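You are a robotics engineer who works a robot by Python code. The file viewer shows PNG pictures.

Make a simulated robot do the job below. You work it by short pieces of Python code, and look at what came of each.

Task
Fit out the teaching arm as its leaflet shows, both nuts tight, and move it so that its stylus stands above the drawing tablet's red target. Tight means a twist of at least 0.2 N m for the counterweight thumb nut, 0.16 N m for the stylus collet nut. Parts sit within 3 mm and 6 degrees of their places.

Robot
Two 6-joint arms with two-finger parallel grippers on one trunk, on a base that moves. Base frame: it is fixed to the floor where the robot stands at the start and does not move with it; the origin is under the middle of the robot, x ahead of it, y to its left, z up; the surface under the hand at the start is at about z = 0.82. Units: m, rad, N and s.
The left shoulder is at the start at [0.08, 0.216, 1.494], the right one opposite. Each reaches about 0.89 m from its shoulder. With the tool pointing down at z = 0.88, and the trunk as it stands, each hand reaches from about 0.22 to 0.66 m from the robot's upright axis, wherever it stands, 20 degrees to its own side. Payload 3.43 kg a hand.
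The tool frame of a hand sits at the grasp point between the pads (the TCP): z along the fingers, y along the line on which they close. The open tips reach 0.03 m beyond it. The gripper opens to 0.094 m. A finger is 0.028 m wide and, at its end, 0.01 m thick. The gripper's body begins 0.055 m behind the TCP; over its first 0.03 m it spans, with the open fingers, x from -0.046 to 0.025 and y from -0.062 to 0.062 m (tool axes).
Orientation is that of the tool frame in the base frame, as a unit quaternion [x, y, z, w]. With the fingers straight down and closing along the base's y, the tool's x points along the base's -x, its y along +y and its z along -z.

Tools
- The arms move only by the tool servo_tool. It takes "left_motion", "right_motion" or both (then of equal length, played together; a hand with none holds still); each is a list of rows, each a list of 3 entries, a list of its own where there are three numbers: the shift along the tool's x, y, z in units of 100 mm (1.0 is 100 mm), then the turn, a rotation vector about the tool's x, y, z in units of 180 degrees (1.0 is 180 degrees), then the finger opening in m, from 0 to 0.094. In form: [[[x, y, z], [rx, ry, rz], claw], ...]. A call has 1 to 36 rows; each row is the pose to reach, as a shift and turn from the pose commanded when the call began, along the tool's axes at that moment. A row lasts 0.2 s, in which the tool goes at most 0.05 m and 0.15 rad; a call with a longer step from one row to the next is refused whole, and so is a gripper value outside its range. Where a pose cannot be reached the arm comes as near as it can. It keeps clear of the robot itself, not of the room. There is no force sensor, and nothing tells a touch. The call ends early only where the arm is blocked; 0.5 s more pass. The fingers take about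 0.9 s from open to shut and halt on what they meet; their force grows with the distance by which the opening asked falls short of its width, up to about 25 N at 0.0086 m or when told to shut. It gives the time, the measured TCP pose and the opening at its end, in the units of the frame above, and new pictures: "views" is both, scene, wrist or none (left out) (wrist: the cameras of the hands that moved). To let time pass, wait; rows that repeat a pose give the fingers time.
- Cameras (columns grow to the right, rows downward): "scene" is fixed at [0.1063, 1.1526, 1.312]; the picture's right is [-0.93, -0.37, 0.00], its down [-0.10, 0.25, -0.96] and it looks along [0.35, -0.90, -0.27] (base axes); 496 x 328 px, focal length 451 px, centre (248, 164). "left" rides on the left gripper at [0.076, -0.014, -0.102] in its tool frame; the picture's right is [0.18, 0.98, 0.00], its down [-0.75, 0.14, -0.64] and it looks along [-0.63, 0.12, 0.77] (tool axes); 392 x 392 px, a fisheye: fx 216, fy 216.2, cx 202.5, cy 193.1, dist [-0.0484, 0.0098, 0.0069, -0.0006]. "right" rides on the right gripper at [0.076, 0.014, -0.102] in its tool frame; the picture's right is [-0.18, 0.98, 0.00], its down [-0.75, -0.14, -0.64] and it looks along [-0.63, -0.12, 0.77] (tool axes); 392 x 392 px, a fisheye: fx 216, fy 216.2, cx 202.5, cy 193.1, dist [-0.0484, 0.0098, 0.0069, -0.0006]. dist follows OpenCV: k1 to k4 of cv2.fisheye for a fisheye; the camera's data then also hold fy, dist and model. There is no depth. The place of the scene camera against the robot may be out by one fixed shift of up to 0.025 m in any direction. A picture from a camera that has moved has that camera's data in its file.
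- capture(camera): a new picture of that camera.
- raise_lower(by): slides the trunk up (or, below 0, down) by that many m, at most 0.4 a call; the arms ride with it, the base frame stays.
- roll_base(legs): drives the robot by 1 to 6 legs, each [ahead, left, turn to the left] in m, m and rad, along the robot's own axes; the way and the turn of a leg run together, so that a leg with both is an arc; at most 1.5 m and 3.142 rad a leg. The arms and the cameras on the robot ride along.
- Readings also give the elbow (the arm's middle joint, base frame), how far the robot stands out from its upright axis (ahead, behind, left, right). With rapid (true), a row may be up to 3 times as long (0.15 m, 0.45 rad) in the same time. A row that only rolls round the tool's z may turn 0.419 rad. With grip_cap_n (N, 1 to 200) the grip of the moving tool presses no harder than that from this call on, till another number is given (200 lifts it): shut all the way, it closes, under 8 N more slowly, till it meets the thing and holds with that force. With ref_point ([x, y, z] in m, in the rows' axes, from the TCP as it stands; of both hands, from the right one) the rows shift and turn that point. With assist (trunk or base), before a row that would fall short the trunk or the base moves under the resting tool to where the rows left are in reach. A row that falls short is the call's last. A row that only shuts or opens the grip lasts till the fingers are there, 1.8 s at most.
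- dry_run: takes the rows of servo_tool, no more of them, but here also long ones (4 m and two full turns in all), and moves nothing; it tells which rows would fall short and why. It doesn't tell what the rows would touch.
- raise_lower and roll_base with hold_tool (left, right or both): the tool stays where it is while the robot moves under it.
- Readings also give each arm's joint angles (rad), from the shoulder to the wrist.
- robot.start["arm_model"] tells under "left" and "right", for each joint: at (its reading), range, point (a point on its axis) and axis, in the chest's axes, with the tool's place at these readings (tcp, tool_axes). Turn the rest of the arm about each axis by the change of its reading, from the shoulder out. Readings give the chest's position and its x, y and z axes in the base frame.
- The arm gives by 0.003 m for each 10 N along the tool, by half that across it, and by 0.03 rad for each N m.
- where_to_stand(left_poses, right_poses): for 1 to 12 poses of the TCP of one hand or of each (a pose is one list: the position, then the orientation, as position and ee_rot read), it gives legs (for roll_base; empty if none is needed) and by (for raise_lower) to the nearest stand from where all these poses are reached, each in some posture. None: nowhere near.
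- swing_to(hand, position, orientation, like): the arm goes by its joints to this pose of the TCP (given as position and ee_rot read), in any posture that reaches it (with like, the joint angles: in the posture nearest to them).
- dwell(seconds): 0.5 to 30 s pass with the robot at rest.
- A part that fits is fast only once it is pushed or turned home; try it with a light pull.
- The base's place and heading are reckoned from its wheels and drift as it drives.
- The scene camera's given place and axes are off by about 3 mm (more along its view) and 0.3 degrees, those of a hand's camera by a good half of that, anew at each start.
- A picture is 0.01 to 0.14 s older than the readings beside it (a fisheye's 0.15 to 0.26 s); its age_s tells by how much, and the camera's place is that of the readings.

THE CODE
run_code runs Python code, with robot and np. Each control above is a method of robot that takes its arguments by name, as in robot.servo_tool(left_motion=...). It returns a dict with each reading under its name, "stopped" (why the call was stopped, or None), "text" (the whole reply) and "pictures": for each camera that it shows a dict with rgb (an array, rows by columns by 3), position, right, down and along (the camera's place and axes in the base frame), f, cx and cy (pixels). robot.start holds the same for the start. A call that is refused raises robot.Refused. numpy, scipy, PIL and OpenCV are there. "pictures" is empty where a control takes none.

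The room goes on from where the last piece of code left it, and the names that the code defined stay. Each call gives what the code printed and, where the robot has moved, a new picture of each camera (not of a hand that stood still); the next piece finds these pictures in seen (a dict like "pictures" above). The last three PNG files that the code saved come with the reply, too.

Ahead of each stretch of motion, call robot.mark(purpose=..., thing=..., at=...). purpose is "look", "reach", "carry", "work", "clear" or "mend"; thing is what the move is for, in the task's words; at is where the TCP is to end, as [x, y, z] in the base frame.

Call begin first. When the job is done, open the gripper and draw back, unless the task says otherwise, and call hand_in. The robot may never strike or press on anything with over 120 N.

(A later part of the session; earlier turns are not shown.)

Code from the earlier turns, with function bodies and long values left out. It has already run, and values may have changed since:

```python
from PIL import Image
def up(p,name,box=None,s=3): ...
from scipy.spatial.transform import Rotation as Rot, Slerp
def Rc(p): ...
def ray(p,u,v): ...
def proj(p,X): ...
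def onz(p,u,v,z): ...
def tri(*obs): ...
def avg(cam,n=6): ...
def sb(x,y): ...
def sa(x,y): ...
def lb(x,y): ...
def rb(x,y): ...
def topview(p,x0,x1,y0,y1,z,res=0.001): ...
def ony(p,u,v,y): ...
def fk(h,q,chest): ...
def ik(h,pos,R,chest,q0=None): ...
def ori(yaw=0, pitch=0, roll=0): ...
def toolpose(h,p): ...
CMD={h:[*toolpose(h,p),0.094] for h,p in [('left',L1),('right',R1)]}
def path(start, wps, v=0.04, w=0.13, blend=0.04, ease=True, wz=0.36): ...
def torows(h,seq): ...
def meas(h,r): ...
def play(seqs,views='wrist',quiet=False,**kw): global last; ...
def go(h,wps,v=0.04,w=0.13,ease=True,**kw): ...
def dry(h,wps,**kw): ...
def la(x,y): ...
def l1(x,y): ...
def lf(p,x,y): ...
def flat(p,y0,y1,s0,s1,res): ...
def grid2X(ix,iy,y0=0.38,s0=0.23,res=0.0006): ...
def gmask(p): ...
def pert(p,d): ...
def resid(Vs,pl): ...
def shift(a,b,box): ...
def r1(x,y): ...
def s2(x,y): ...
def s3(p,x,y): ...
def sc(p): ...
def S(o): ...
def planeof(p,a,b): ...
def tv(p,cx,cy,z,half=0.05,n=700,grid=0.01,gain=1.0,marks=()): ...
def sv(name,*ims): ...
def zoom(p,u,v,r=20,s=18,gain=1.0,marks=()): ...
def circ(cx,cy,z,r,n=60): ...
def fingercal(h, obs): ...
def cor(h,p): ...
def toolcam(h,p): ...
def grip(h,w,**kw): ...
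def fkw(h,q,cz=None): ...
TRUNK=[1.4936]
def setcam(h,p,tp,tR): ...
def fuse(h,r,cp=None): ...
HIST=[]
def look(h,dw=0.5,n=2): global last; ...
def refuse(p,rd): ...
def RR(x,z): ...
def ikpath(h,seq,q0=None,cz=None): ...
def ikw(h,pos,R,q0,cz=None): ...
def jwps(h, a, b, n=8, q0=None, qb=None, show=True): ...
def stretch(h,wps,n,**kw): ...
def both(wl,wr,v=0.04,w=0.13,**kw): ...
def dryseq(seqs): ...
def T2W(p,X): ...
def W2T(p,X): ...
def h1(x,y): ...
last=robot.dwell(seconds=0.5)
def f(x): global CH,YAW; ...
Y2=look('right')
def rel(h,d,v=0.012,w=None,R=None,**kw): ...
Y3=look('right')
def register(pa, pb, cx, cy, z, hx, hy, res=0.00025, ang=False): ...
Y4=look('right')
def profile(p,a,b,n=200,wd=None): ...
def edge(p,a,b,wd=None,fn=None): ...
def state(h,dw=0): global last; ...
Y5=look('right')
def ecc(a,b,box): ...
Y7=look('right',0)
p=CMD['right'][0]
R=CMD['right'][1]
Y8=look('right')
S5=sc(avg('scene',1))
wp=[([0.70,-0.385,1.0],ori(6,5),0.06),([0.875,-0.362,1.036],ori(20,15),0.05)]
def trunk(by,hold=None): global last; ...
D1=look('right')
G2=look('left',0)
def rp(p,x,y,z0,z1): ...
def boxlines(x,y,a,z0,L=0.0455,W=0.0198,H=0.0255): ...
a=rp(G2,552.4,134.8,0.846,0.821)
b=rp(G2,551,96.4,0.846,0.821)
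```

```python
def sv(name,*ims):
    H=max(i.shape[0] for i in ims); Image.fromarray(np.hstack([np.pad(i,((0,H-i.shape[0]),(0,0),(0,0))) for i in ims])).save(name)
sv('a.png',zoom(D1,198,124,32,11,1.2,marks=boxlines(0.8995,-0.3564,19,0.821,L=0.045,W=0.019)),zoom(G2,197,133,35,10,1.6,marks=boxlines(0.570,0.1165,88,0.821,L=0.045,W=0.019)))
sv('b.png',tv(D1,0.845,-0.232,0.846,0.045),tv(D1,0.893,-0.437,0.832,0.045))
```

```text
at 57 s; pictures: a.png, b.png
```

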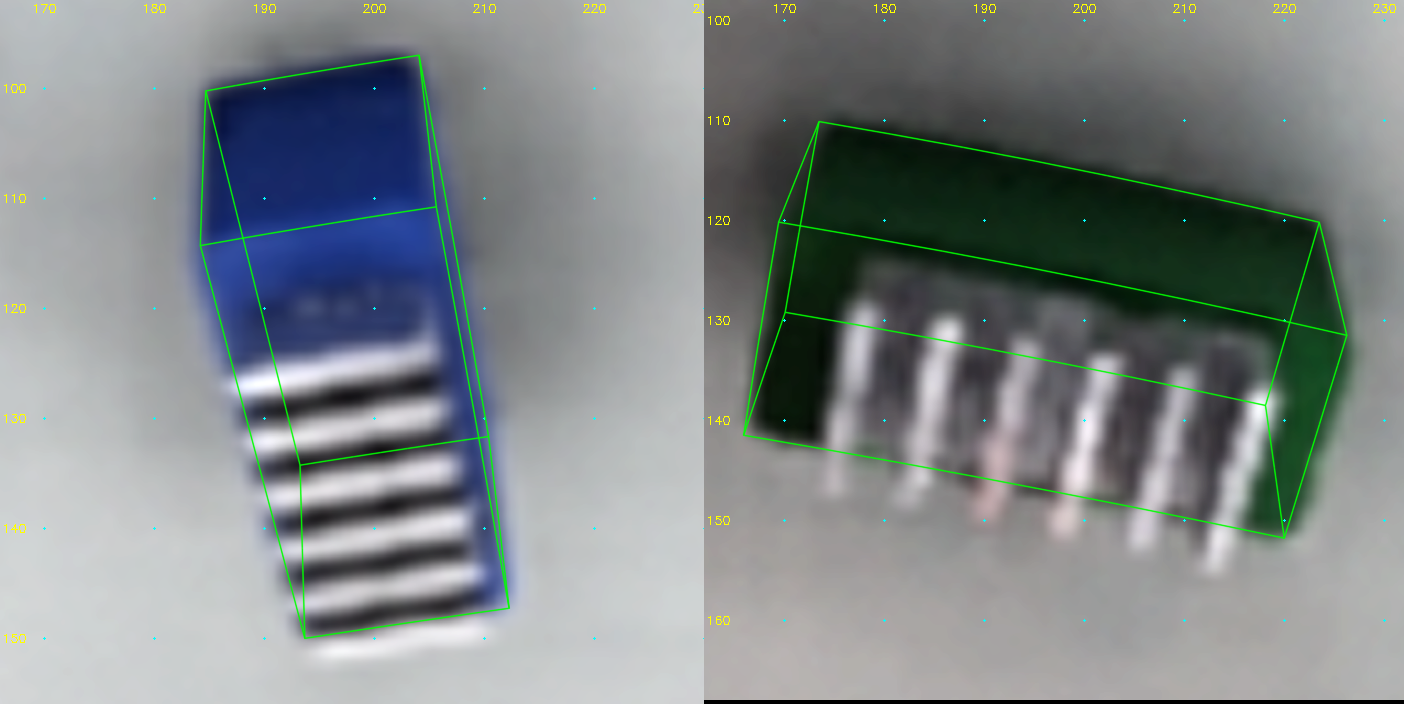

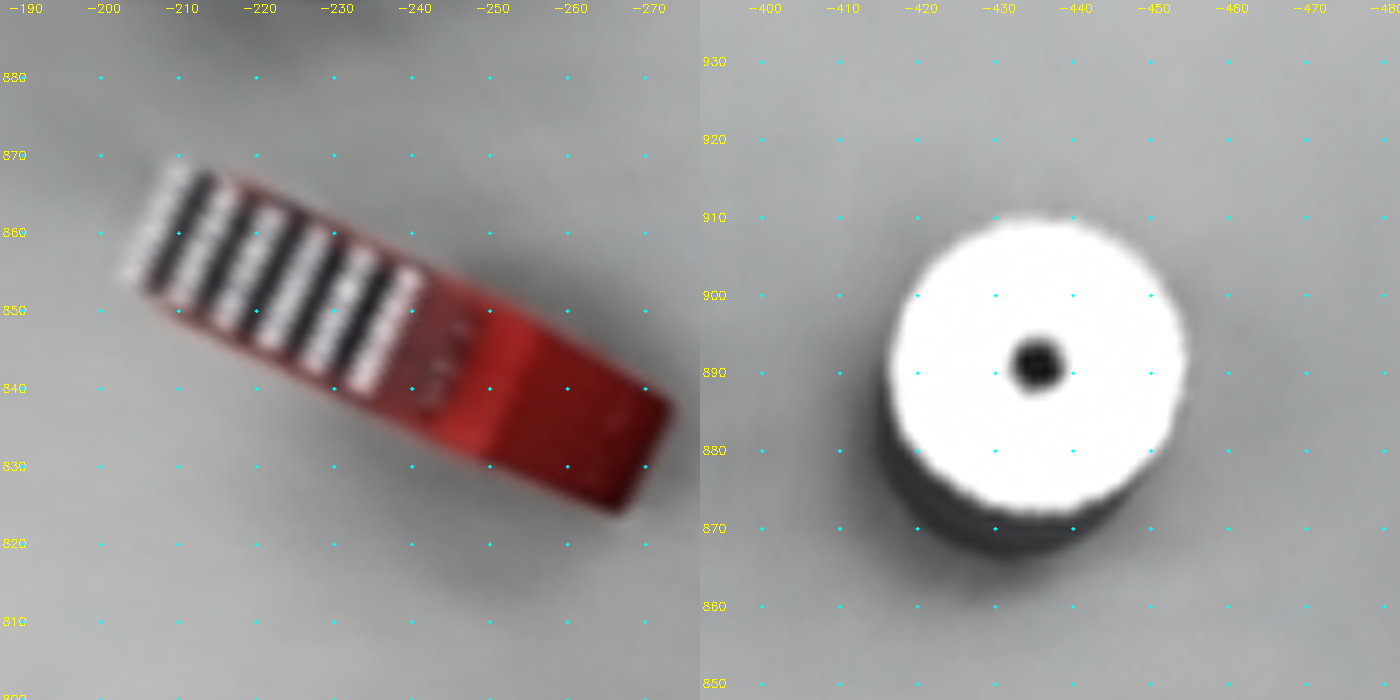

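```python
def along(pt,R,z):  # TCP at height z whose tool axis runs through pt
    pt=np.array(pt,float); return pt+R[:,2]*(z-pt[2])/R[2,2]
Rb=ori(19,15); g=along([0.8992,-0.3564,0.838],Rb,0.858)-np.array([0.001,0,0.0007]); print(g)
robot.mark(purpose='reach',thing='blue driver',at=g.tolist())
go('right',[(g-Rb[:,2]*0.03,Rb,0.05,0.025),(g,Rb,0.05,0.014)],views=None)
D2=look('right',0)
sv('a.png',zoom(D2,202,158,45,8,1.2,marks=boxlines(0.8992,-0.3564,19,0.821,L=0.045,W=0.019)))
```

```text
[ 0.89313298 -0.35814471  0.8573    ]
right t 58.6 cmd [ 0.8931 -0.3581  0.8573] err cam mm [2.1 1.1 0.3] err read [2.1 1.1 0.3] rot deg [ 0.02 -0.04  0.29] w 0.0503 q [0.086, 0.749, 0.0, 0.658, 0.117, -1.168, -0.459] chest z 1.3852
right look tcp [ 0.895  -0.3582  0.8589] err [ 1.8 -0.1  1.6] spread [[0.2, 1.2, -1.3], [-0.0, -1.3, 0.6], [-0.2, 0.1, 0.8]] rot [-0.01 -0.09  0.26] w 0.0503 t 58.6
at 59 s; pictures: scene, right, a.png
```

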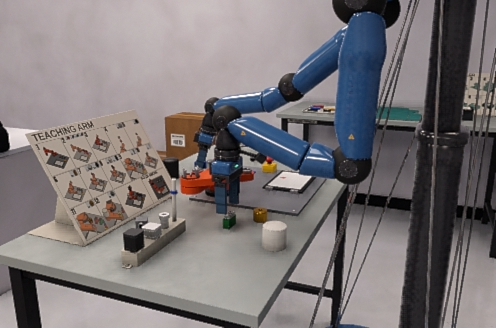

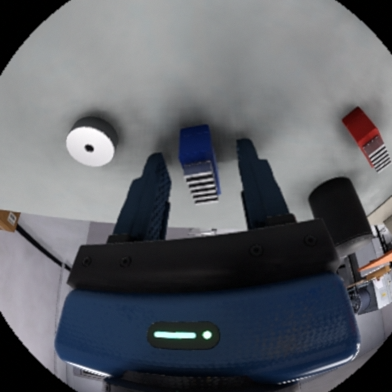

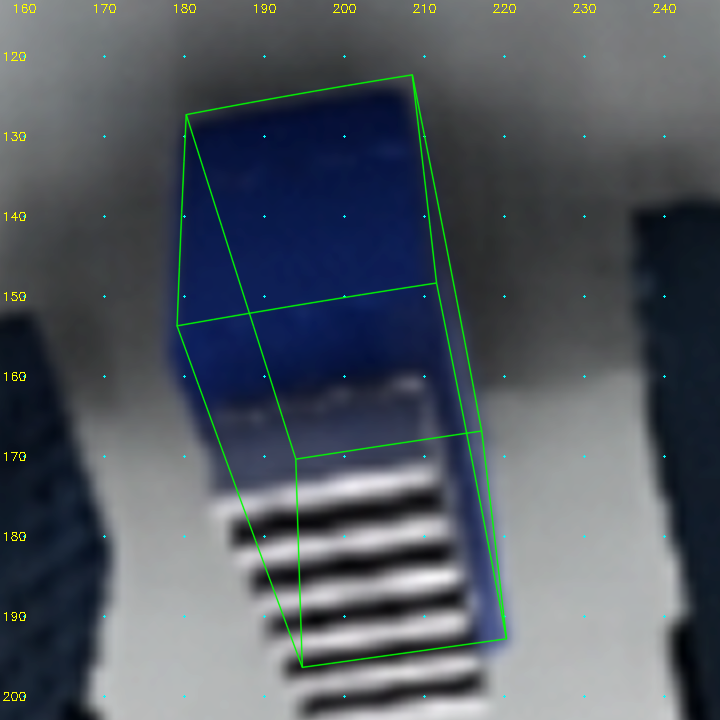

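```python
grip('right',0.0)
D3=look('right',0)
sv('a.png',zoom(D3,202,158,45,8,1.2,marks=boxlines(0.8996,-0.3565,19,0.821,L=0.045,W=0.019)))
sv('b.png',tv(Y3,0.69,-0.285,0.832,0.07,750),tv(Y8,0.69,-0.285,0.832,0.07,750))
for z in (0.828,0.832,0.836): print(z,register(Y3,Y8,0.69,-0.234,z,0.032,0.02),register(Y2,Y4,0.69,-0.234,z,0.032,0.02))
```

```text
right width 0.0195 t 59.7
right look tcp [ 0.8955 -0.3584  0.8587] err [ 2.4 -0.2  1.4] spread [[0.4, -0.5, -1.1], [-0.1, 0.0, 0.3], [-0.3, 0.5, 0.8]] rot [-0.01 -0.11  0.33] w 0.0195 t 59.7
0.828 (array([-0.98, -1.27]), 0.979) (array([0.36, 0.14]), 0.977)
0.832 (array([-0.37, -0.85]), 0.974) (array([-0.24, -0.34]), 0.975)
0.836 (array([ 0.24, -0.39]), 0.974) (array([-0.87, -0.86]), 0.974)
at 60 s; pictures: scene, right, a.png, b.png
```

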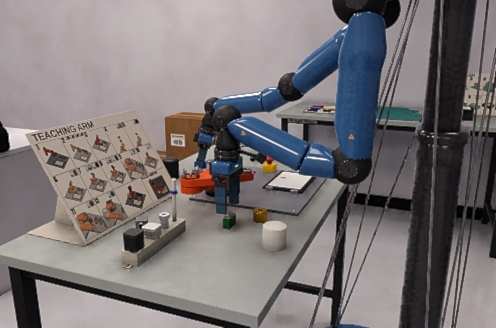

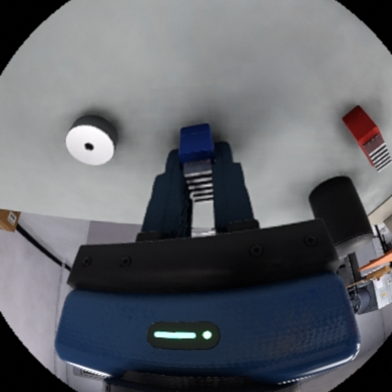

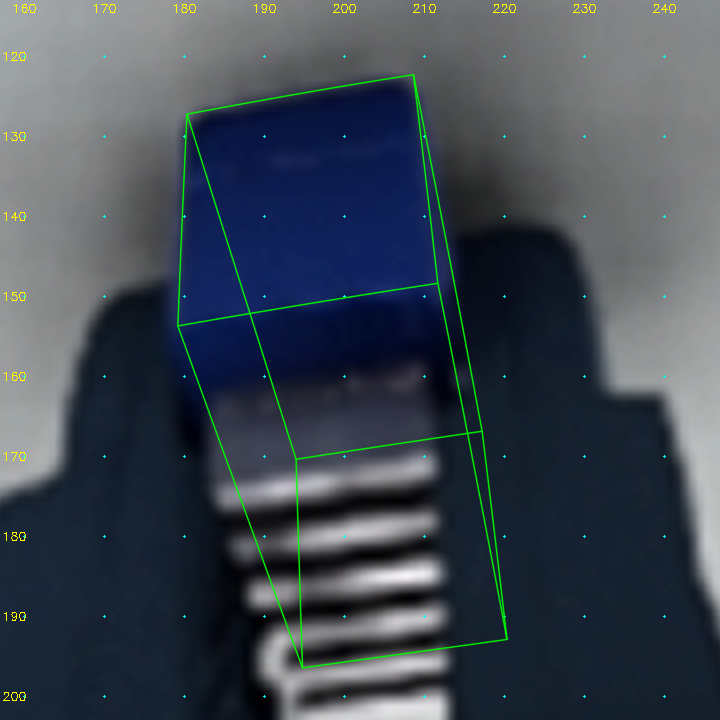

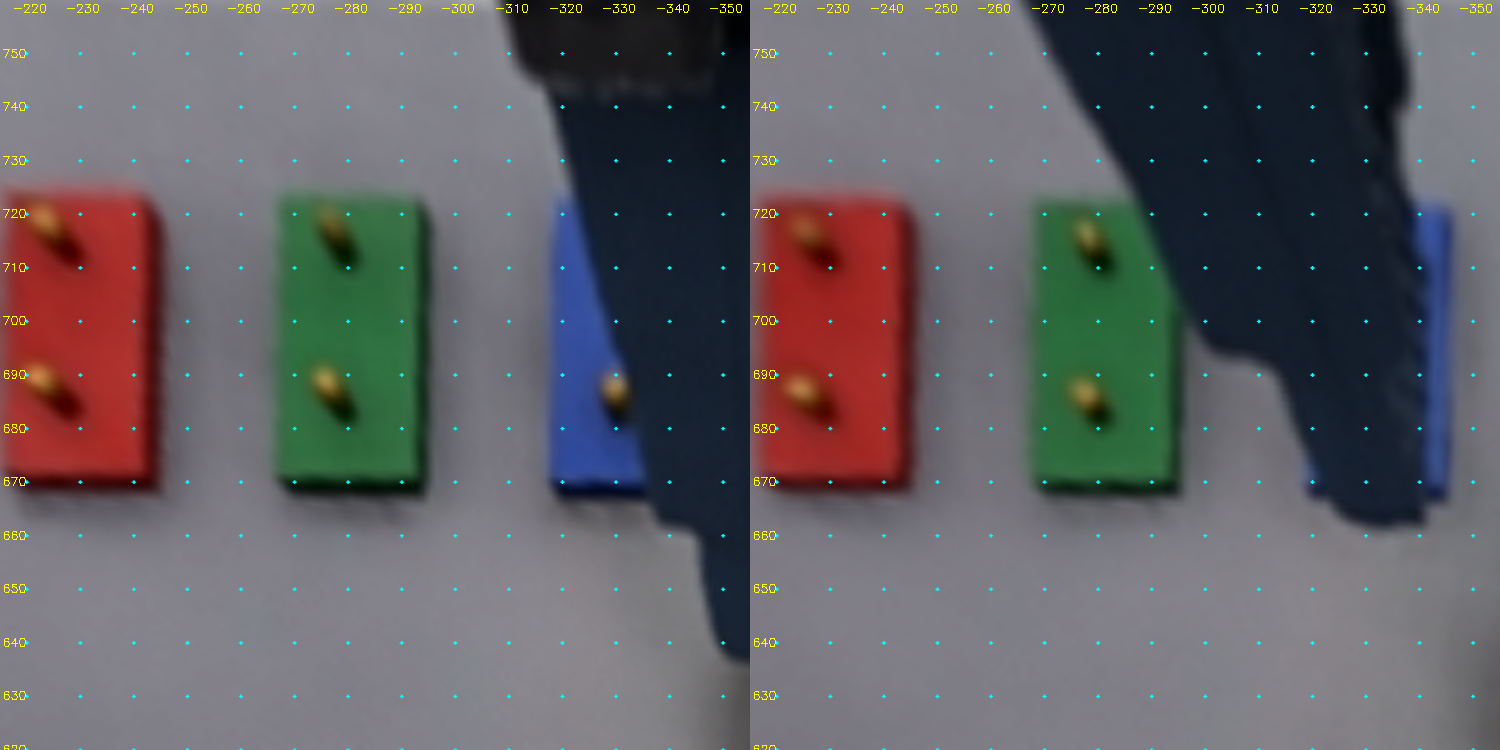

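```python
HB=W2T(D3,[0.8996,-0.3565,0.821]); HBR=D3['tR'].T@Rot.from_euler('z',19.2,degrees=True).as_matrix(); print(HB*1e3,np.degrees(Rot.from_matrix(HBR@ori(0,15)).as_rotvec()))
Rs=ori(-0.7,15)
g=np.array([0.696,-0.331,0.89])-Rs@HB; print(g)
robot.mark(purpose='carry',thing='blue driver',at=(g-[0,0,0.057]).tolist())
wp=[(CMD['right'][0]+[-0.003,0,0.045],Rb,0.0,0.025),(g+[0.06,-0.005,0.008],ori(3,15),0.0),(g,Rs,0.0,0.025)]
dry('right',wp); go('right',wp,views=None)
D4=look('right')
print(ecc(D3,D4,(182,140,212,200)))
sv('a.png',tv(D4,0.696,-0.331,0.833,0.04,grid=0.005),tv(D4,0.696,-0.331,0.840,0.04,grid=0.005))
```

```text
[ 5.4957348   0.44225149 37.61360376] [-0.01518636  0.10232717  0.13888986]
[ 0.69156828 -0.33138814  0.92775435]
every row is in reach
right t 62.3 cmd [ 0.6916 -0.3314  0.9278] err cam mm [ 2.  -2.1  0.5] err read [ 2.  -2.1  0.5] rot deg [ 0.04 -0.06  0.36] w 0.0195 q [0.023, 0.094, 0.0, 1.904, 0.005, -1.737, -0.017] chest z 1.3852
right look tcp [ 0.6936 -0.3341  0.9282] err [ 2.  -2.7  0.5] spread [[-0.0, 0.6, 0.1], [-0.0, -0.8, 0.1], [0.1, 0.2, -0.2]] rot [ 0.12 -0.02  0.32] w 0.0195 t 62.8
[ 0.75 -0.07]
at 63 s; pictures: scene, right, a.png
```

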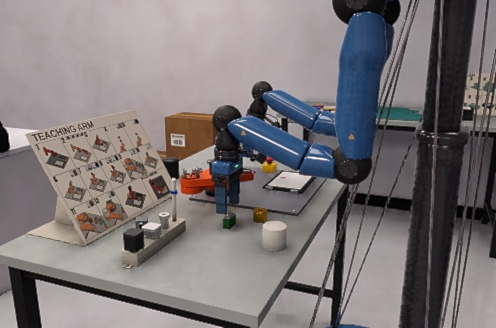

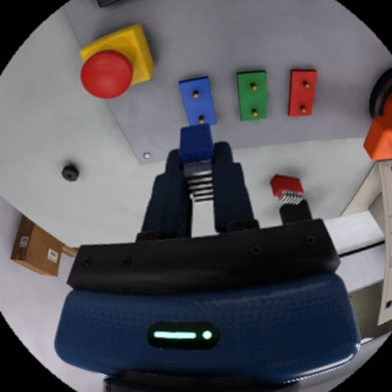

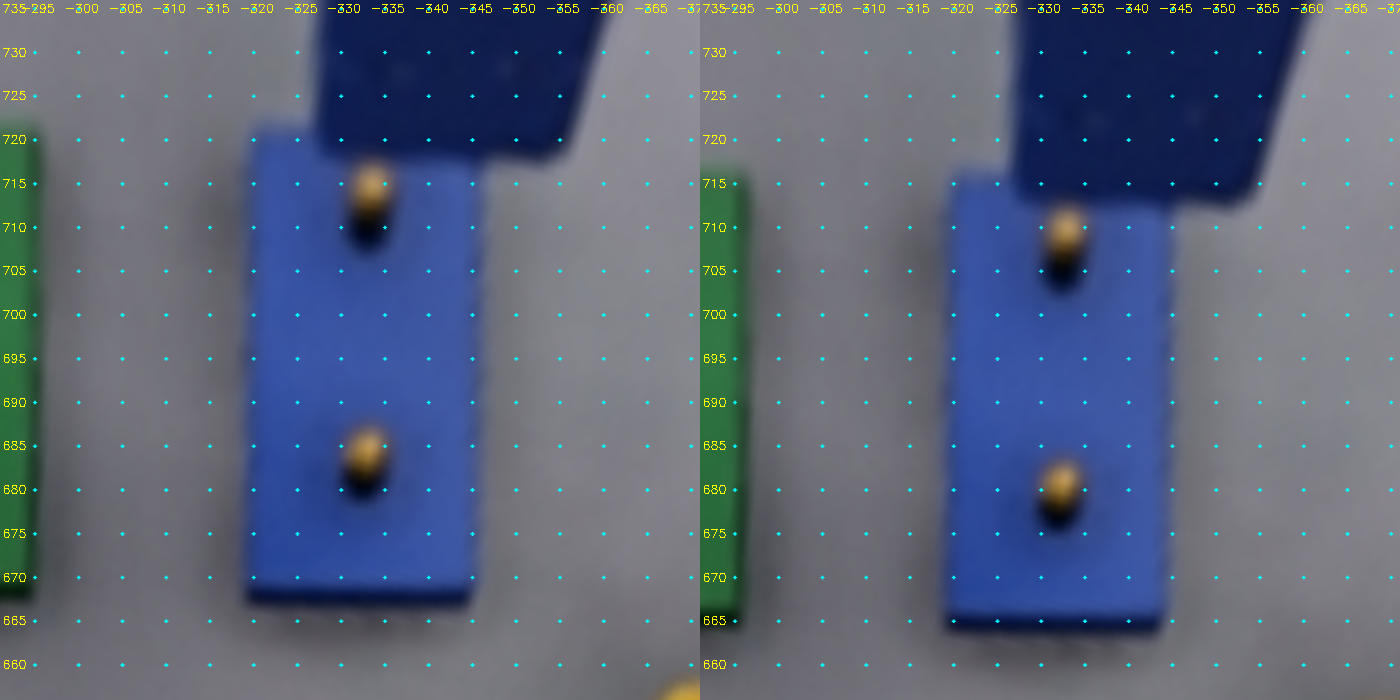

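```python
HB=HB+[0,0.0004,0]
def reyaw(h,deg,pt):
    # new commanded pose: turned about the vertical through pt
    Rz=Rot.from_euler('z',deg,degrees=True).as_matrix(); return Rz@(CMD[h][0]-pt)+pt,Rz@CMD[h][1]
cur=T2W(D4,HB); print(cur)
p,R=reyaw('right',-0.6,cur)
go('right',[(p+np.array([0.6948,-0.3325,0.8455])-cur,R,0.0,0.016)],views=None)
D5=look('right'); cur=T2W(D5,HB); print(cur)
for z in (0.830,0.833,0.836):
    print(z,'red',register(D4,D5,0.695,-0.232,z,0.032,0.018),'green',register(D4,D5,0.688,-0.282,z,0.024,0.018),'blue',register(D4,D5,0.671,-0.3325,z,0.006,0.018))
sv('a.png',tv(D5,0.696,-0.331,0.833,0.04,grid=0.005),zoom(D5,200,150,45,8,1.2,marks=boxlines(*cur[:2],-0.9,cur[2],L=0.045,W=0.019)))
```

```text
[ 0.69805921 -0.33324382  0.89046317]
right t 64.1 cmd [ 0.6883 -0.3306  0.8828] err cam mm [ 0.1 -0.9 -0.2] err read [ 0.1 -0.9 -0.2] rot deg [0.01 0.05 0.38] w 0.0195 q [0.016, 0.047, 0.0, 1.817, 0.002, -1.602, -0.003] chest z 1.3852
right look tcp [ 0.6879 -0.3321  0.8837] err [-0.5 -1.5  0.9] spread [[0.7, 0.6, -0.8], [-0.5, -0.8, 0.2], [-0.2, 0.2, 0.6]] rot [0.05 0.04 0.38] w 0.0195 t 64.6
[ 0.6922736  -0.33125253  0.84595006]
0.83 red (array([2.32, 0.08]), 0.936) green (array([ 2.13, -0.71]), 0.879) blue (array([ 1.75, -0.94]), 0.865)
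0.833 red (array([ 1.69, -0.26]), 0.946) green (array([ 1.54, -0.81]), 0.894) blue (array([ 1.12, -0.77]), 0.833)
0.836 red (array([ 1.  , -0.64]), 0.958) green (array([ 0.93, -0.9 ]), 0.904) blue (array([ 0.47, -0.6 ]), 0.815)
at 65 s; pictures: scene, right, a.png
```

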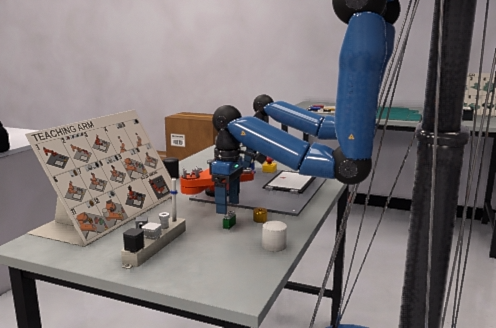

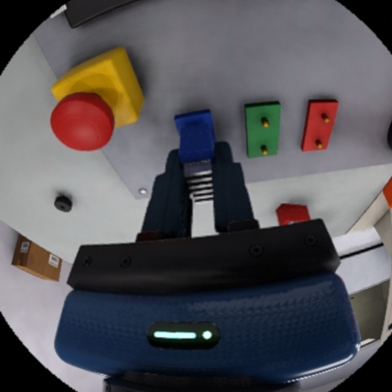

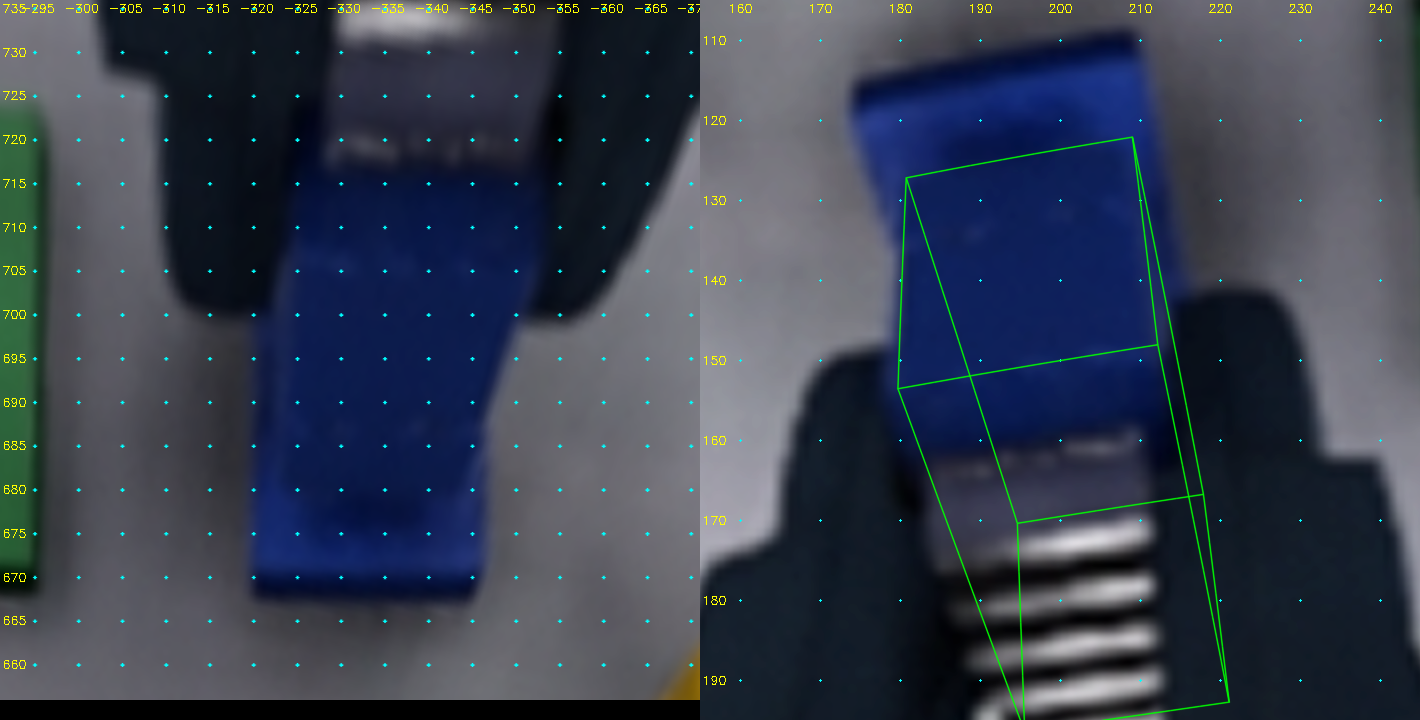

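```python
def sockfix(pa,pb,z=0.8355):
    a=[register(pa,pb,0.694,-0.233,z,0.032,0.018)[0],register(pa,pb,0.687,-0.282,z,0.024,0.018)[0]]; print('shift',a); return np.mean(a,0)*1e-3
rel('right',[0.0024,-0.0018,-0.001],v=0.005)
D6=look('right'); cur=T2W(D6,HB); tgt=np.array([0.6939,-0.3324])+sockfix(D4,D6); print(cur,tgt,(tgt-cur[:2])*1e3)
```

```text
right look tcp [ 0.6892 -0.3322  0.8825] err [-1.5  0.2  0.7] spread [[0.3, 0.8, -0.5], [0.4, -1.1, 0.5], [-0.7, 0.3, -0.0]] rot [0.06 0.17 0.43] w 0.0195 t 65.8
shift [array([-0.65, -0.29]), array([-0.64, -0.42])]
[ 0.69357147 -0.3314082   0.84469193] [ 0.693255 -0.332755] [-0.31647265 -1.3467972 ]
at 66 s; pictures: scene
```

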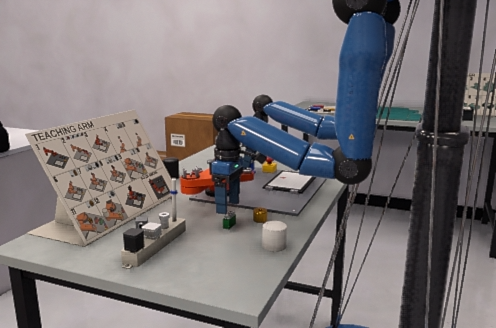

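```python
robot.mark(purpose='work',thing='blue driver',at=[0.689,-0.3335,0.873])
p=CMD['right'][0]; R=CMD['right'][1]
go('right',[(p+[-0.0002,-0.0013,-0.001],R,0.0,0.003),(p+[-0.0002,-0.0013,-0.0125],R,0.0,0.004)],views=None,quiet=True)
D7=look('right'); cur=T2W(D7,HB); tgt=np.array([0.6939,-0.3324])+sockfix(D4,D7); print(cur,tgt,(tgt-cur[:2])*1e3,ecc(D4,D7,(184,155,212,200)))
sv('a.png',zoom(D7,200,150,45,8,1.5))
```

```text
right look tcp [ 0.6898 -0.3329  0.8749] err [-0.8  0.8  5.6] spread [[0.0, 0.7, -0.5], [0.6, -1.5, -0.5], [-0.6, 0.9, 1.0]] rot [ 0.13 -0.01  0.51] w 0.0195 t 67.6
shift [array([ 1.48, -0.29]), array([ 1.4 , -0.53])]
[ 0.69419398 -0.33200087  0.83711889] [ 0.69534 -0.33281] [ 1.14601864 -0.80912887] [-0.05  0.03]
at 68 s; pictures: scene, right, a.png
```

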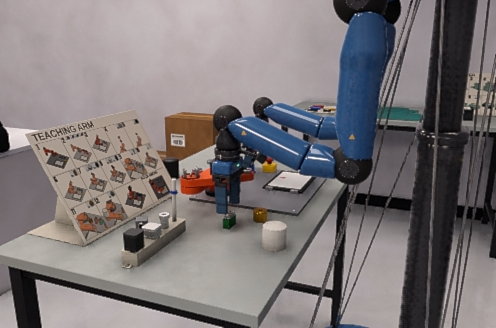

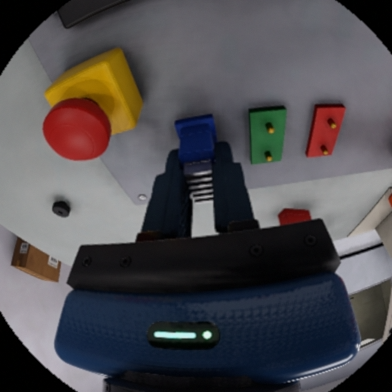

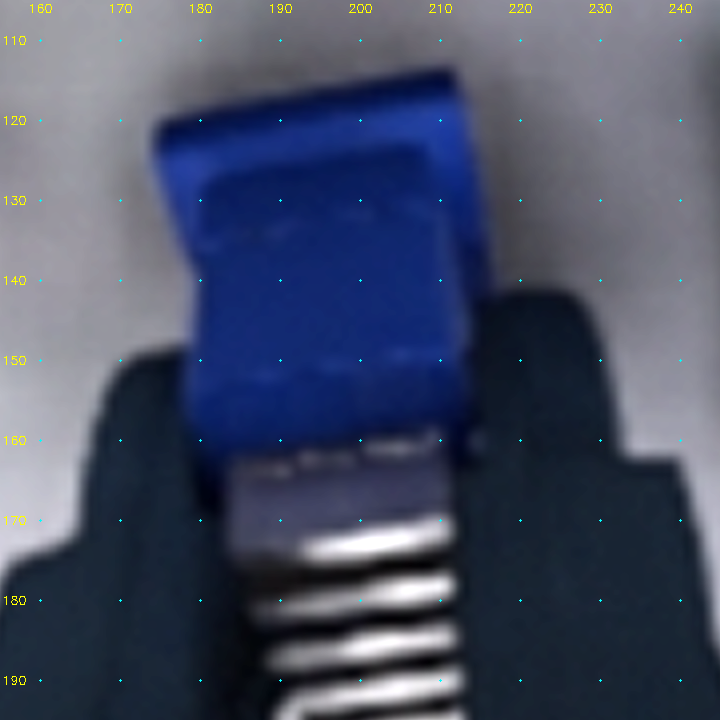

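```python
rel('right',[0,0,-0.0025],v=0.004)
D8=look('right',0); print(ecc(D7,D8,(245,100,350,170)),ecc(D7,D8,(184,155,212,200)))
a=rp(D1,823.7,-266.5,0.846,0.821); b=rp(D1,837.5,-273.5,0.846,0.821); print(a,b,np.linalg.norm(a-b))
sv('a.png',zoom(D1,325,108,32,11,1.2,marks=boxlines(0.8495,-0.231,64.5,0.821,L=0.045,W=0.019)),zoom(D3,368,138,40,9,1.2,marks=boxlines(0.8495,-0.231,64.5,0.821,L=0.045,W=0.019)),)
```

```text
right look tcp [ 0.6898 -0.333   0.8746] err [-0.8  0.7  7.8] spread [[0.0, 0.9, -0.3], [0.6, -1.9, -0.9], [-0.7, 1.0, 1.2]] rot [ 0.02 -0.05  0.52] w 0.0195 t 68.2
[0.04 0.12] [-0.06 -0.  ]
[ 0.83133955 -0.24835057  0.821     ] [ 0.84729385 -0.25644333  0.821     ] 0.017889453848096915
at 68 s; pictures: scene, a.png
```

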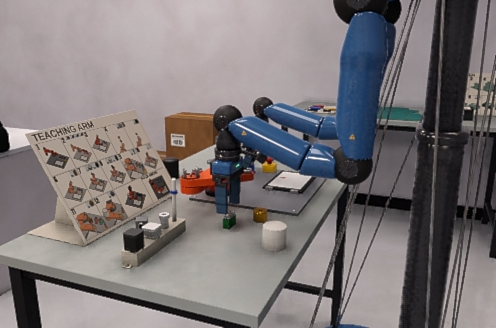

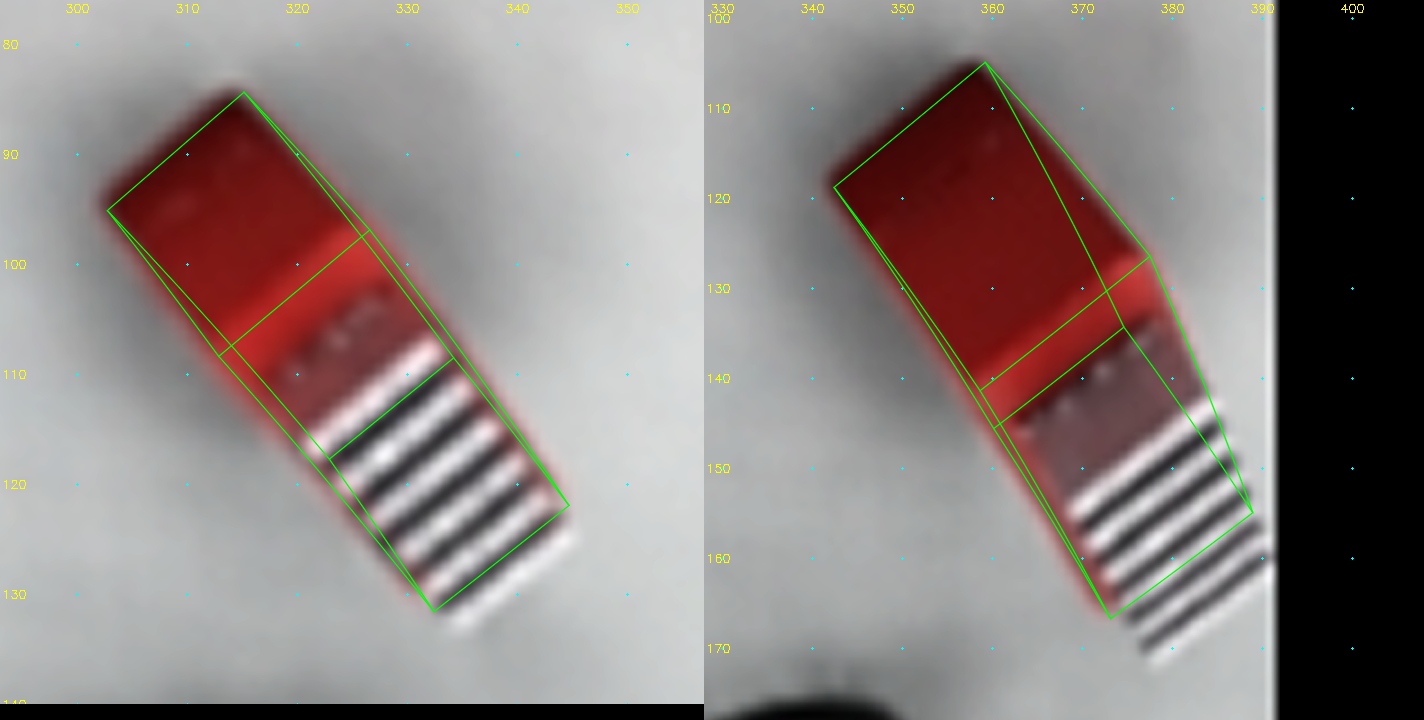

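```python
def release(h,w,dz):
    p,R,w0=CMD[h]; play({h:[(p+[0,0,dz],R,w0),(p+[0,0,dz],R,w)]},views=None,quiet=True)
robot.mark(purpose='clear',thing='blue driver',at=[0.685,-0.333,0.93])
release('right',0.045,0.006)
Rr=ori(-25.5,10); g=along([0.8495,-0.2317,0.838],Rr,0.8575); print(g)
robot.mark(purpose='reach',thing='red driver',at=g.tolist())
wp=[(CMD['right'][0]+[-0.003,0,0.055],CMD['right'][1],0.045,0.03),([0.77,-0.285,0.94],ori(-12,13),0.075),(g+[-0.005,0.002,0.065],Rr,0.075),(g+[-0.003,0.001,0.045],Rr,0.075,0.015)]
dry('right',wp+[(g,Rr,0.075)]); go('right',wp,views=None)
E1=look('right')
sv('a.png',zoom(E1,202,130,45,8,1.2,marks=boxlines(0.8495,-0.2317,64.5,0.821,L=0.045,W=0.019)))
```

```text
[ 0.84639657 -0.23021974  0.8575    ]
every row is in reach
right t 71.7 cmd [ 0.8434 -0.2292  0.9025] err cam mm [ 0.   1.5 -0.5] err read [ 0.   1.5 -0.5] rot deg [ 0.2   0.19 -0.11] w 0.075 q [-0.202, 0.606, 0.0, 1.068, -0.101, -1.534, 0.641] chest z 1.385
right look tcp [ 0.8432 -0.2286  0.9029] err [-0.2  0.6  0.4] spread [[0.1, 0.7, -0.8], [0.0, -1.3, 0.7], [-0.1, 0.6, 0.1]] rot [0.19 0.09 0.07] w 0.075 t 72.2
at 72 s; pictures: scene, right, a.png
```

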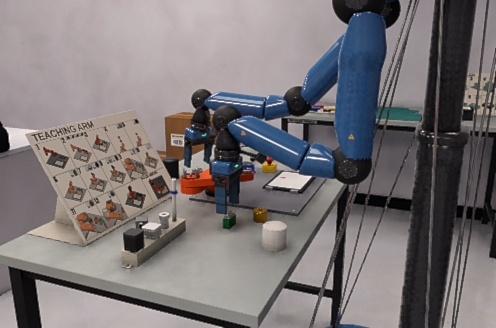

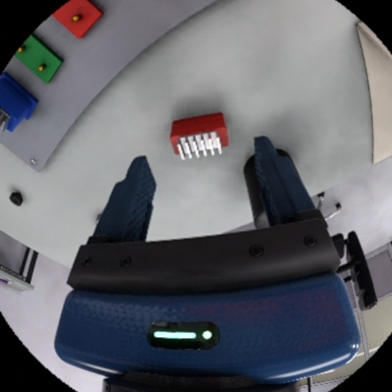

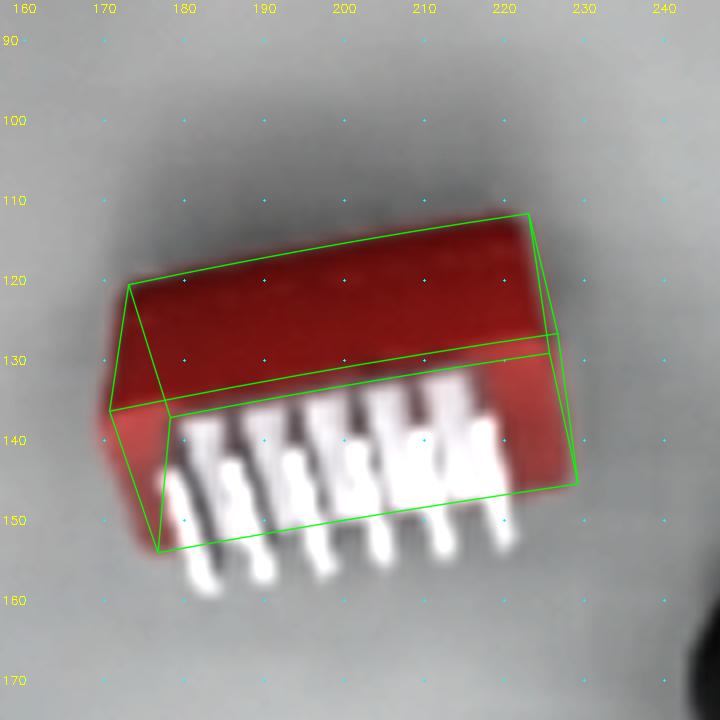

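```python
g=along([0.8493,-0.2326,0.838],Rr,0.857)
go('right',[(g,Rr,0.075,0.016)],views=None,quiet=True)
E2=look('right',0)
def colmask(p,kind):
    r,g_,b=[p['rgb'][...,i].astype(int) for i in range(3)]
    return {'red':(r>2*g_)&(r>50),'green':(g_>1.5*r)&(g_>1.2*b)&(g_>18)}[kind]
m=colmask(E2,'red')[110:200,150:255]; ys,xs=np.nonzero(m); print(len(xs),xs.mean()+150,ys.mean()+110)
if len(xs)>800 and abs(xs.mean()+150-199)<7:
    grip('right',0.0); E3=look('right',0)
    sv('a.png',zoom(E3,202,155,50,8,1.2,marks=boxlines(0.8493,-0.2323,64.5,0.821,L=0.045,W=0.020)))
```

```text
right look tcp [ 0.8466 -0.2301  0.8576] err [0.4 1.1 0.6] spread [[0.9, -0.5, 0.4], [-0.6, -1.2, -0.1], [-0.2, 1.7, -0.3]] rot [0.17 0.1  0.07] w 0.075 t 73.7
1956 199.13599182004089 156.95398773006136
right width 0.0456 t 75.0
right look tcp [ 0.8469 -0.2301  0.8575] err [0.7 1.1 0.5] spread [[0.7, -0.5, 0.2], [-0.3, -1.0, 0.2], [-0.4, 1.6, -0.4]] rot [0.16 0.08 0.13] w 0.0456 t 75.0
at 75 s; pictures: scene, right, a.png
```

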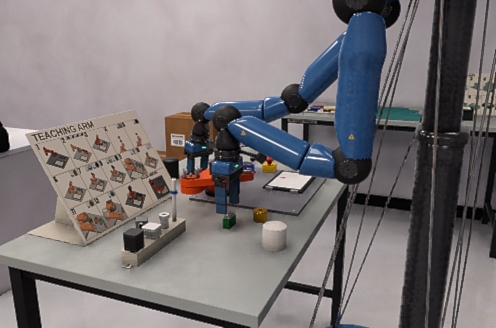

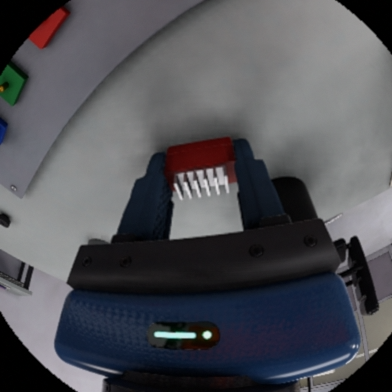

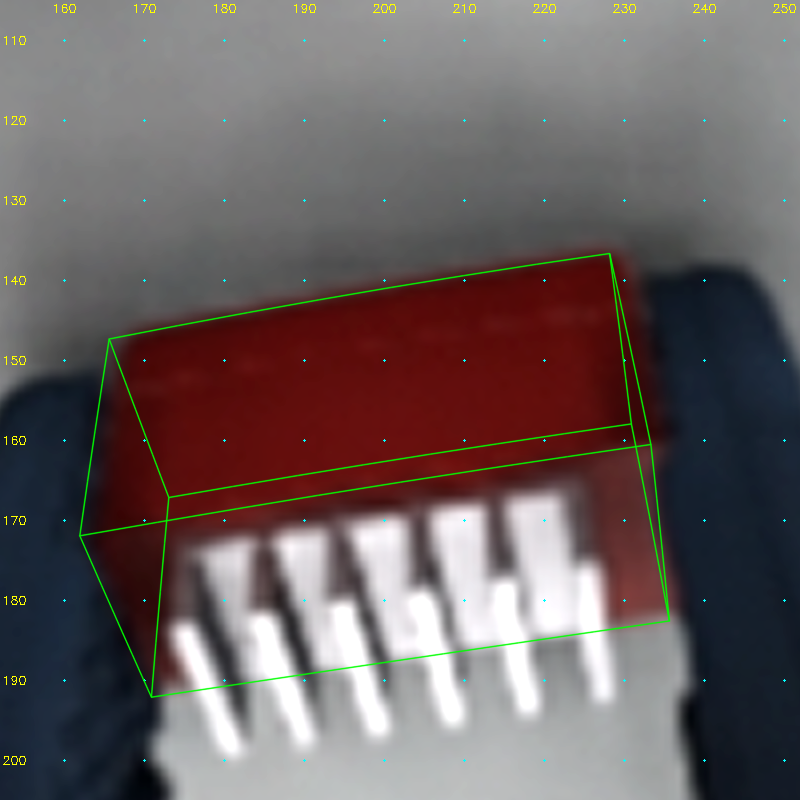

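```python
HB=W2T(E3,[0.8493,-0.2323,0.821]); print(HB*1e3); HB[1]=0.0003; HB[0]+=0.0002
Rs=ori(89.0,10)
g=np.array([0.695,-0.2325,0.878])-Rs@HB; print(g)
robot.mark(purpose='carry',thing='red driver',at=(g-[0,0,0.043]).tolist())
wp=[(CMD['right'][0]+[-0.003,-0.003,0.055],Rr,0.0,0.025),([0.80,-0.255,0.925],ori(25,10),0.0),([0.745,-0.255,0.922],ori(70,10),0.0),(g,Rs,0.0,0.025)]
t_=robot.dry_run(right_motion=torows('right',path(CMD['right'],[(np.array(x[0]),)+x[1:] for x in wp],w=0.14)))['text']; print(t_)
if 'every row' in t_:
    go('right',wp,w=0.14,views=None)
    E4=look('right'); print(ecc(E3,E4,(175,160,228,186)),T2W(E4,HB))
    sv('a.png',tv(E4,0.695,-0.2325,0.8355,0.04,grid=0.005),tv(D4,0.695,-0.2325,0.8355,0.04,grid=0.005))
```

```text
[ 3.2002786  -1.07650833 36.50327777]
[ 0.69524777 -0.23549489  0.91453916]
every row is in reach
right t 79.1 cmd [ 0.6952 -0.2355  0.9145] err cam mm [0.1 0.6 0.4] err read [0.1 0.6 0.4] rot deg [-0.02 -0.02  0.35] w 0.0456 q [-0.126, 0.237, 0.0, 1.689, 0.185, -1.897, -1.375] chest z 1.385
right look tcp [ 0.6949 -0.2358  0.9159] err [-0.3 -0.3  1.3] spread [[0.6, 1.0, -0.9], [-0.4, -0.4, 0.3], [-0.1, -0.6, 0.5]] rot [ 0.07 -0.02  0.28] w 0.0456 t 79.6
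[-0.16  0.02] [ 0.69469194 -0.23279636  0.87932896]
at 80 s; pictures: scene, right, a.png
```

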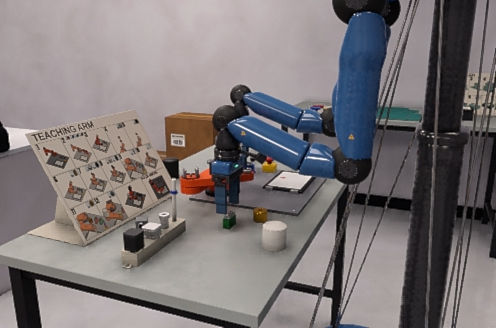

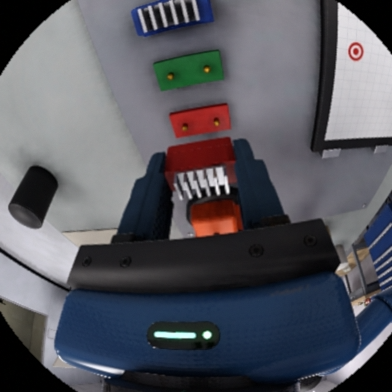

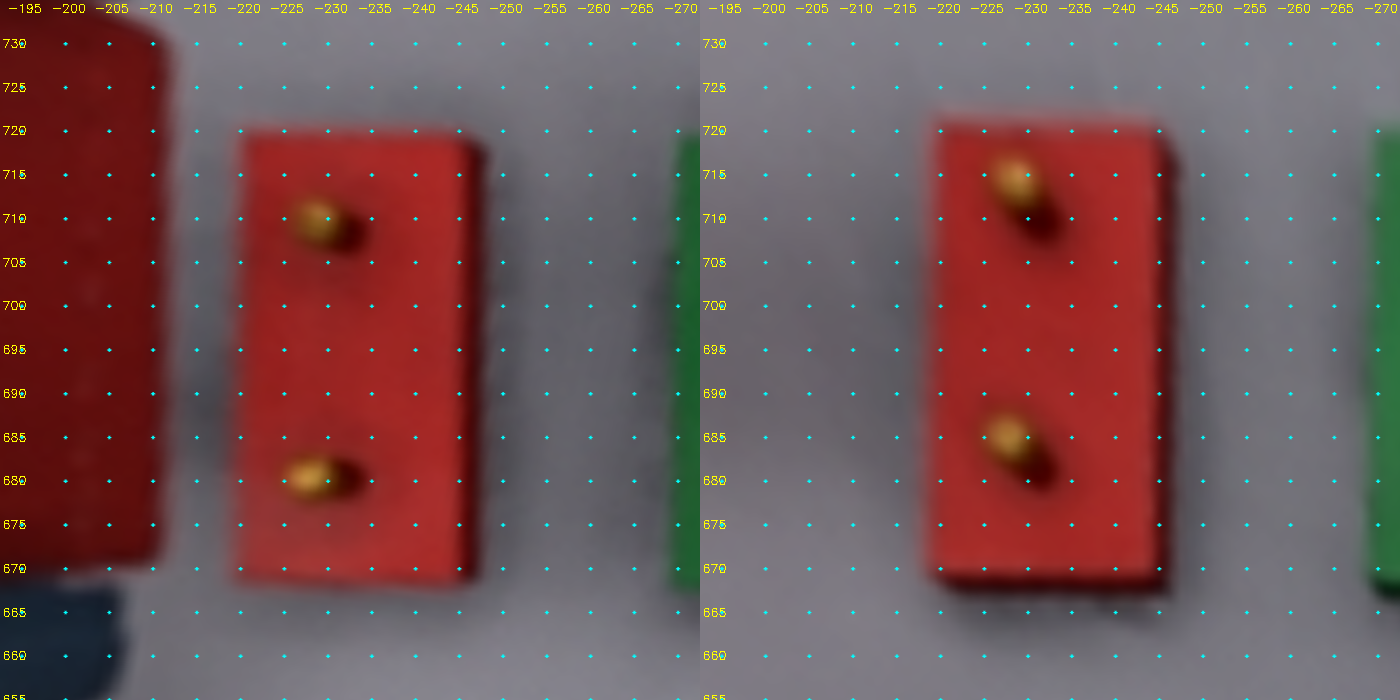

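```python
rel('right',[-0.0003,0.0003,-0.033],v=0.016)
E5=look('right'); cur=T2W(E5,HB)
def fixE(pb):
    a=[register(E4,pb,0.694,-0.283,0.8355,0.032,0.018),register(E4,pb,0.694,-0.245,0.8355,0.032,0.005)]; print(a); return a[0][0]*1e-3
tgt=np.array([0.6942,-0.2325])+fixE(E5); print(cur,tgt,(tgt-cur[:2])*1e3)
```

```text
right look tcp [ 0.6957 -0.2349  0.8828] err [0.7 0.3 1.2] spread [[0.2, 0.6, -0.8], [0.0, -0.7, 0.9], [-0.3, 0.2, -0.2]] rot [ 0.08 -0.08  0.28] w 0.0456 t 81.2
[(array([0.64, 0.65]), 0.95), (array([0.53, 0.43]), 0.953)]
[ 0.69545162 -0.23184258  0.84622666] [ 0.69484 -0.23185] [-0.61162284 -0.00741528]
at 81 s; pictures: scene, right
```

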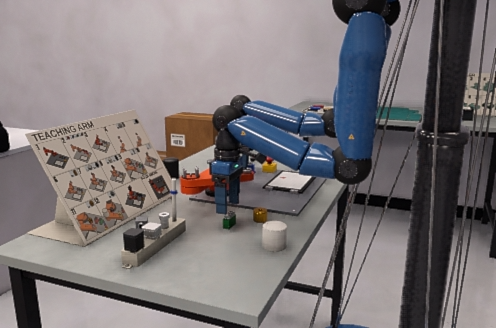

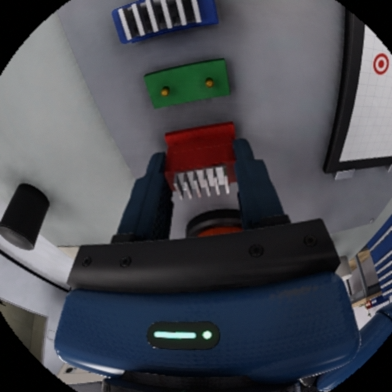

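```python
robot.mark(purpose='work',thing='red driver',at=[0.695,-0.235,0.873])
rel('right',[-0.0005,0,-0.017],v=0.004)
E6=look('right'); cur=T2W(E6,HB); tgt=np.array([0.6942,-0.2325])+fixE(E6); print(cur,tgt,(tgt-cur[:2])*1e3,ecc(E4,E6,(175,160,228,186)))
sv('a.png',zoom(E6,202,155,50,8,1.3))
```

```text
right look tcp [ 0.6951 -0.235   0.8731] err [0.7 0.2 8.6] spread [[-0.6, 0.5, -0.1], [1.0, -0.8, 0.0], [-0.4, 0.3, 0.1]] rot [0.01 0.01 0.33] w 0.0456 t 83.1
[(array([0.86, 0.19]), 0.957), (array([ 0.46, -0.72]), 0.893)]
[ 0.69485001 -0.23197652  0.83656447] [ 0.69506 -0.23231] [ 0.20998763 -0.33347679] [ 0.1  -0.09]
at 83 s; pictures: scene, right, a.png
```

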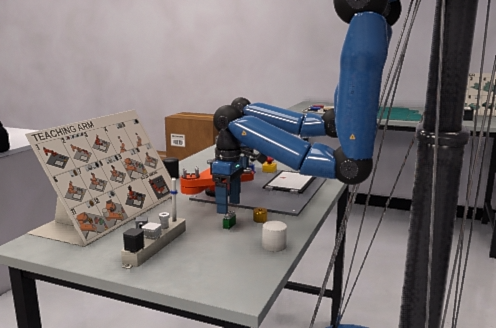

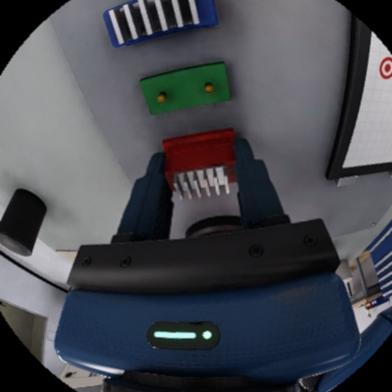

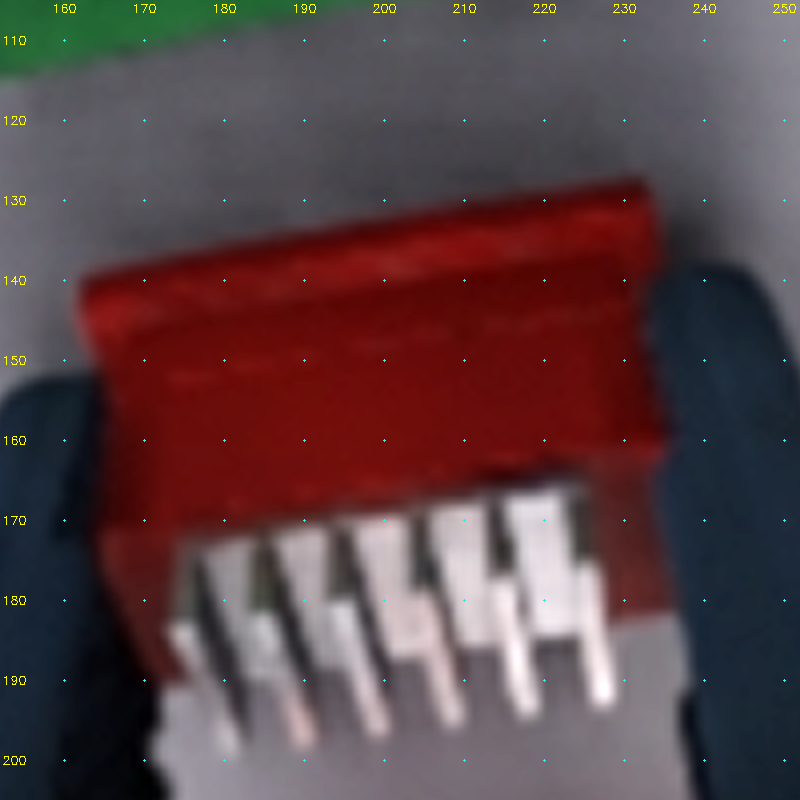

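```python
robot.mark(purpose='clear',thing='red driver',at=[0.695,-0.24,0.925])
release('right',0.066,0.0075)
Rg=ori(-2,0); gg=np.array([0.570-0.001,0.1165-0.0008,0.857])
wr=[([0.695,-0.243,0.922],CMD['right'][1],0.066,0.025),([0.705,-0.42,0.94],ori(45,14),0.066),([0.556,-0.625,0.905],ori(0,0),0.066)]
wl=[(gg+[0,0,0.025],Rg,0.07),(gg,Rg,0.07)]
sq=both(wl,wr)
t_=robot.dry_run(**{h+'_motion':torows(h,s) for h,s in sq.items()})['text']; print(t_,[len(s) for s in sq.values()])
if 'every row' in t_:
    robot.mark(purpose='reach',thing='green driver',at=gg.tolist())
    play(sq,views=None)
    G3=look('left',0); W1=look('right',0)
    sv('a.png',zoom(G3,202,155,50,8,1.6,marks=boxlines(0.570,0.1165,88,0.821,L=0.046,W=0.020)),tv(W1,0.553,-0.63,0.832,0.04,800))
```

```text
Traceback (most recent call last):
  File "code64", line 8, in <module>
    t_=robot.dry_run(**{h+'_motion':torows(h,s) for h,s in sq.items()})['text']; print(t_,[len(s) for s in sq.values()])
       ~~~~~~~~~~~~~^^^^^^^^^^^^^^^^^^^^^^^^^^^^^^^^^^^^^^^^^^^^^^^^^^^
Refused: give rows for one hand, or as many for the one as for the other
at 84 s; pictures: scene, right
```

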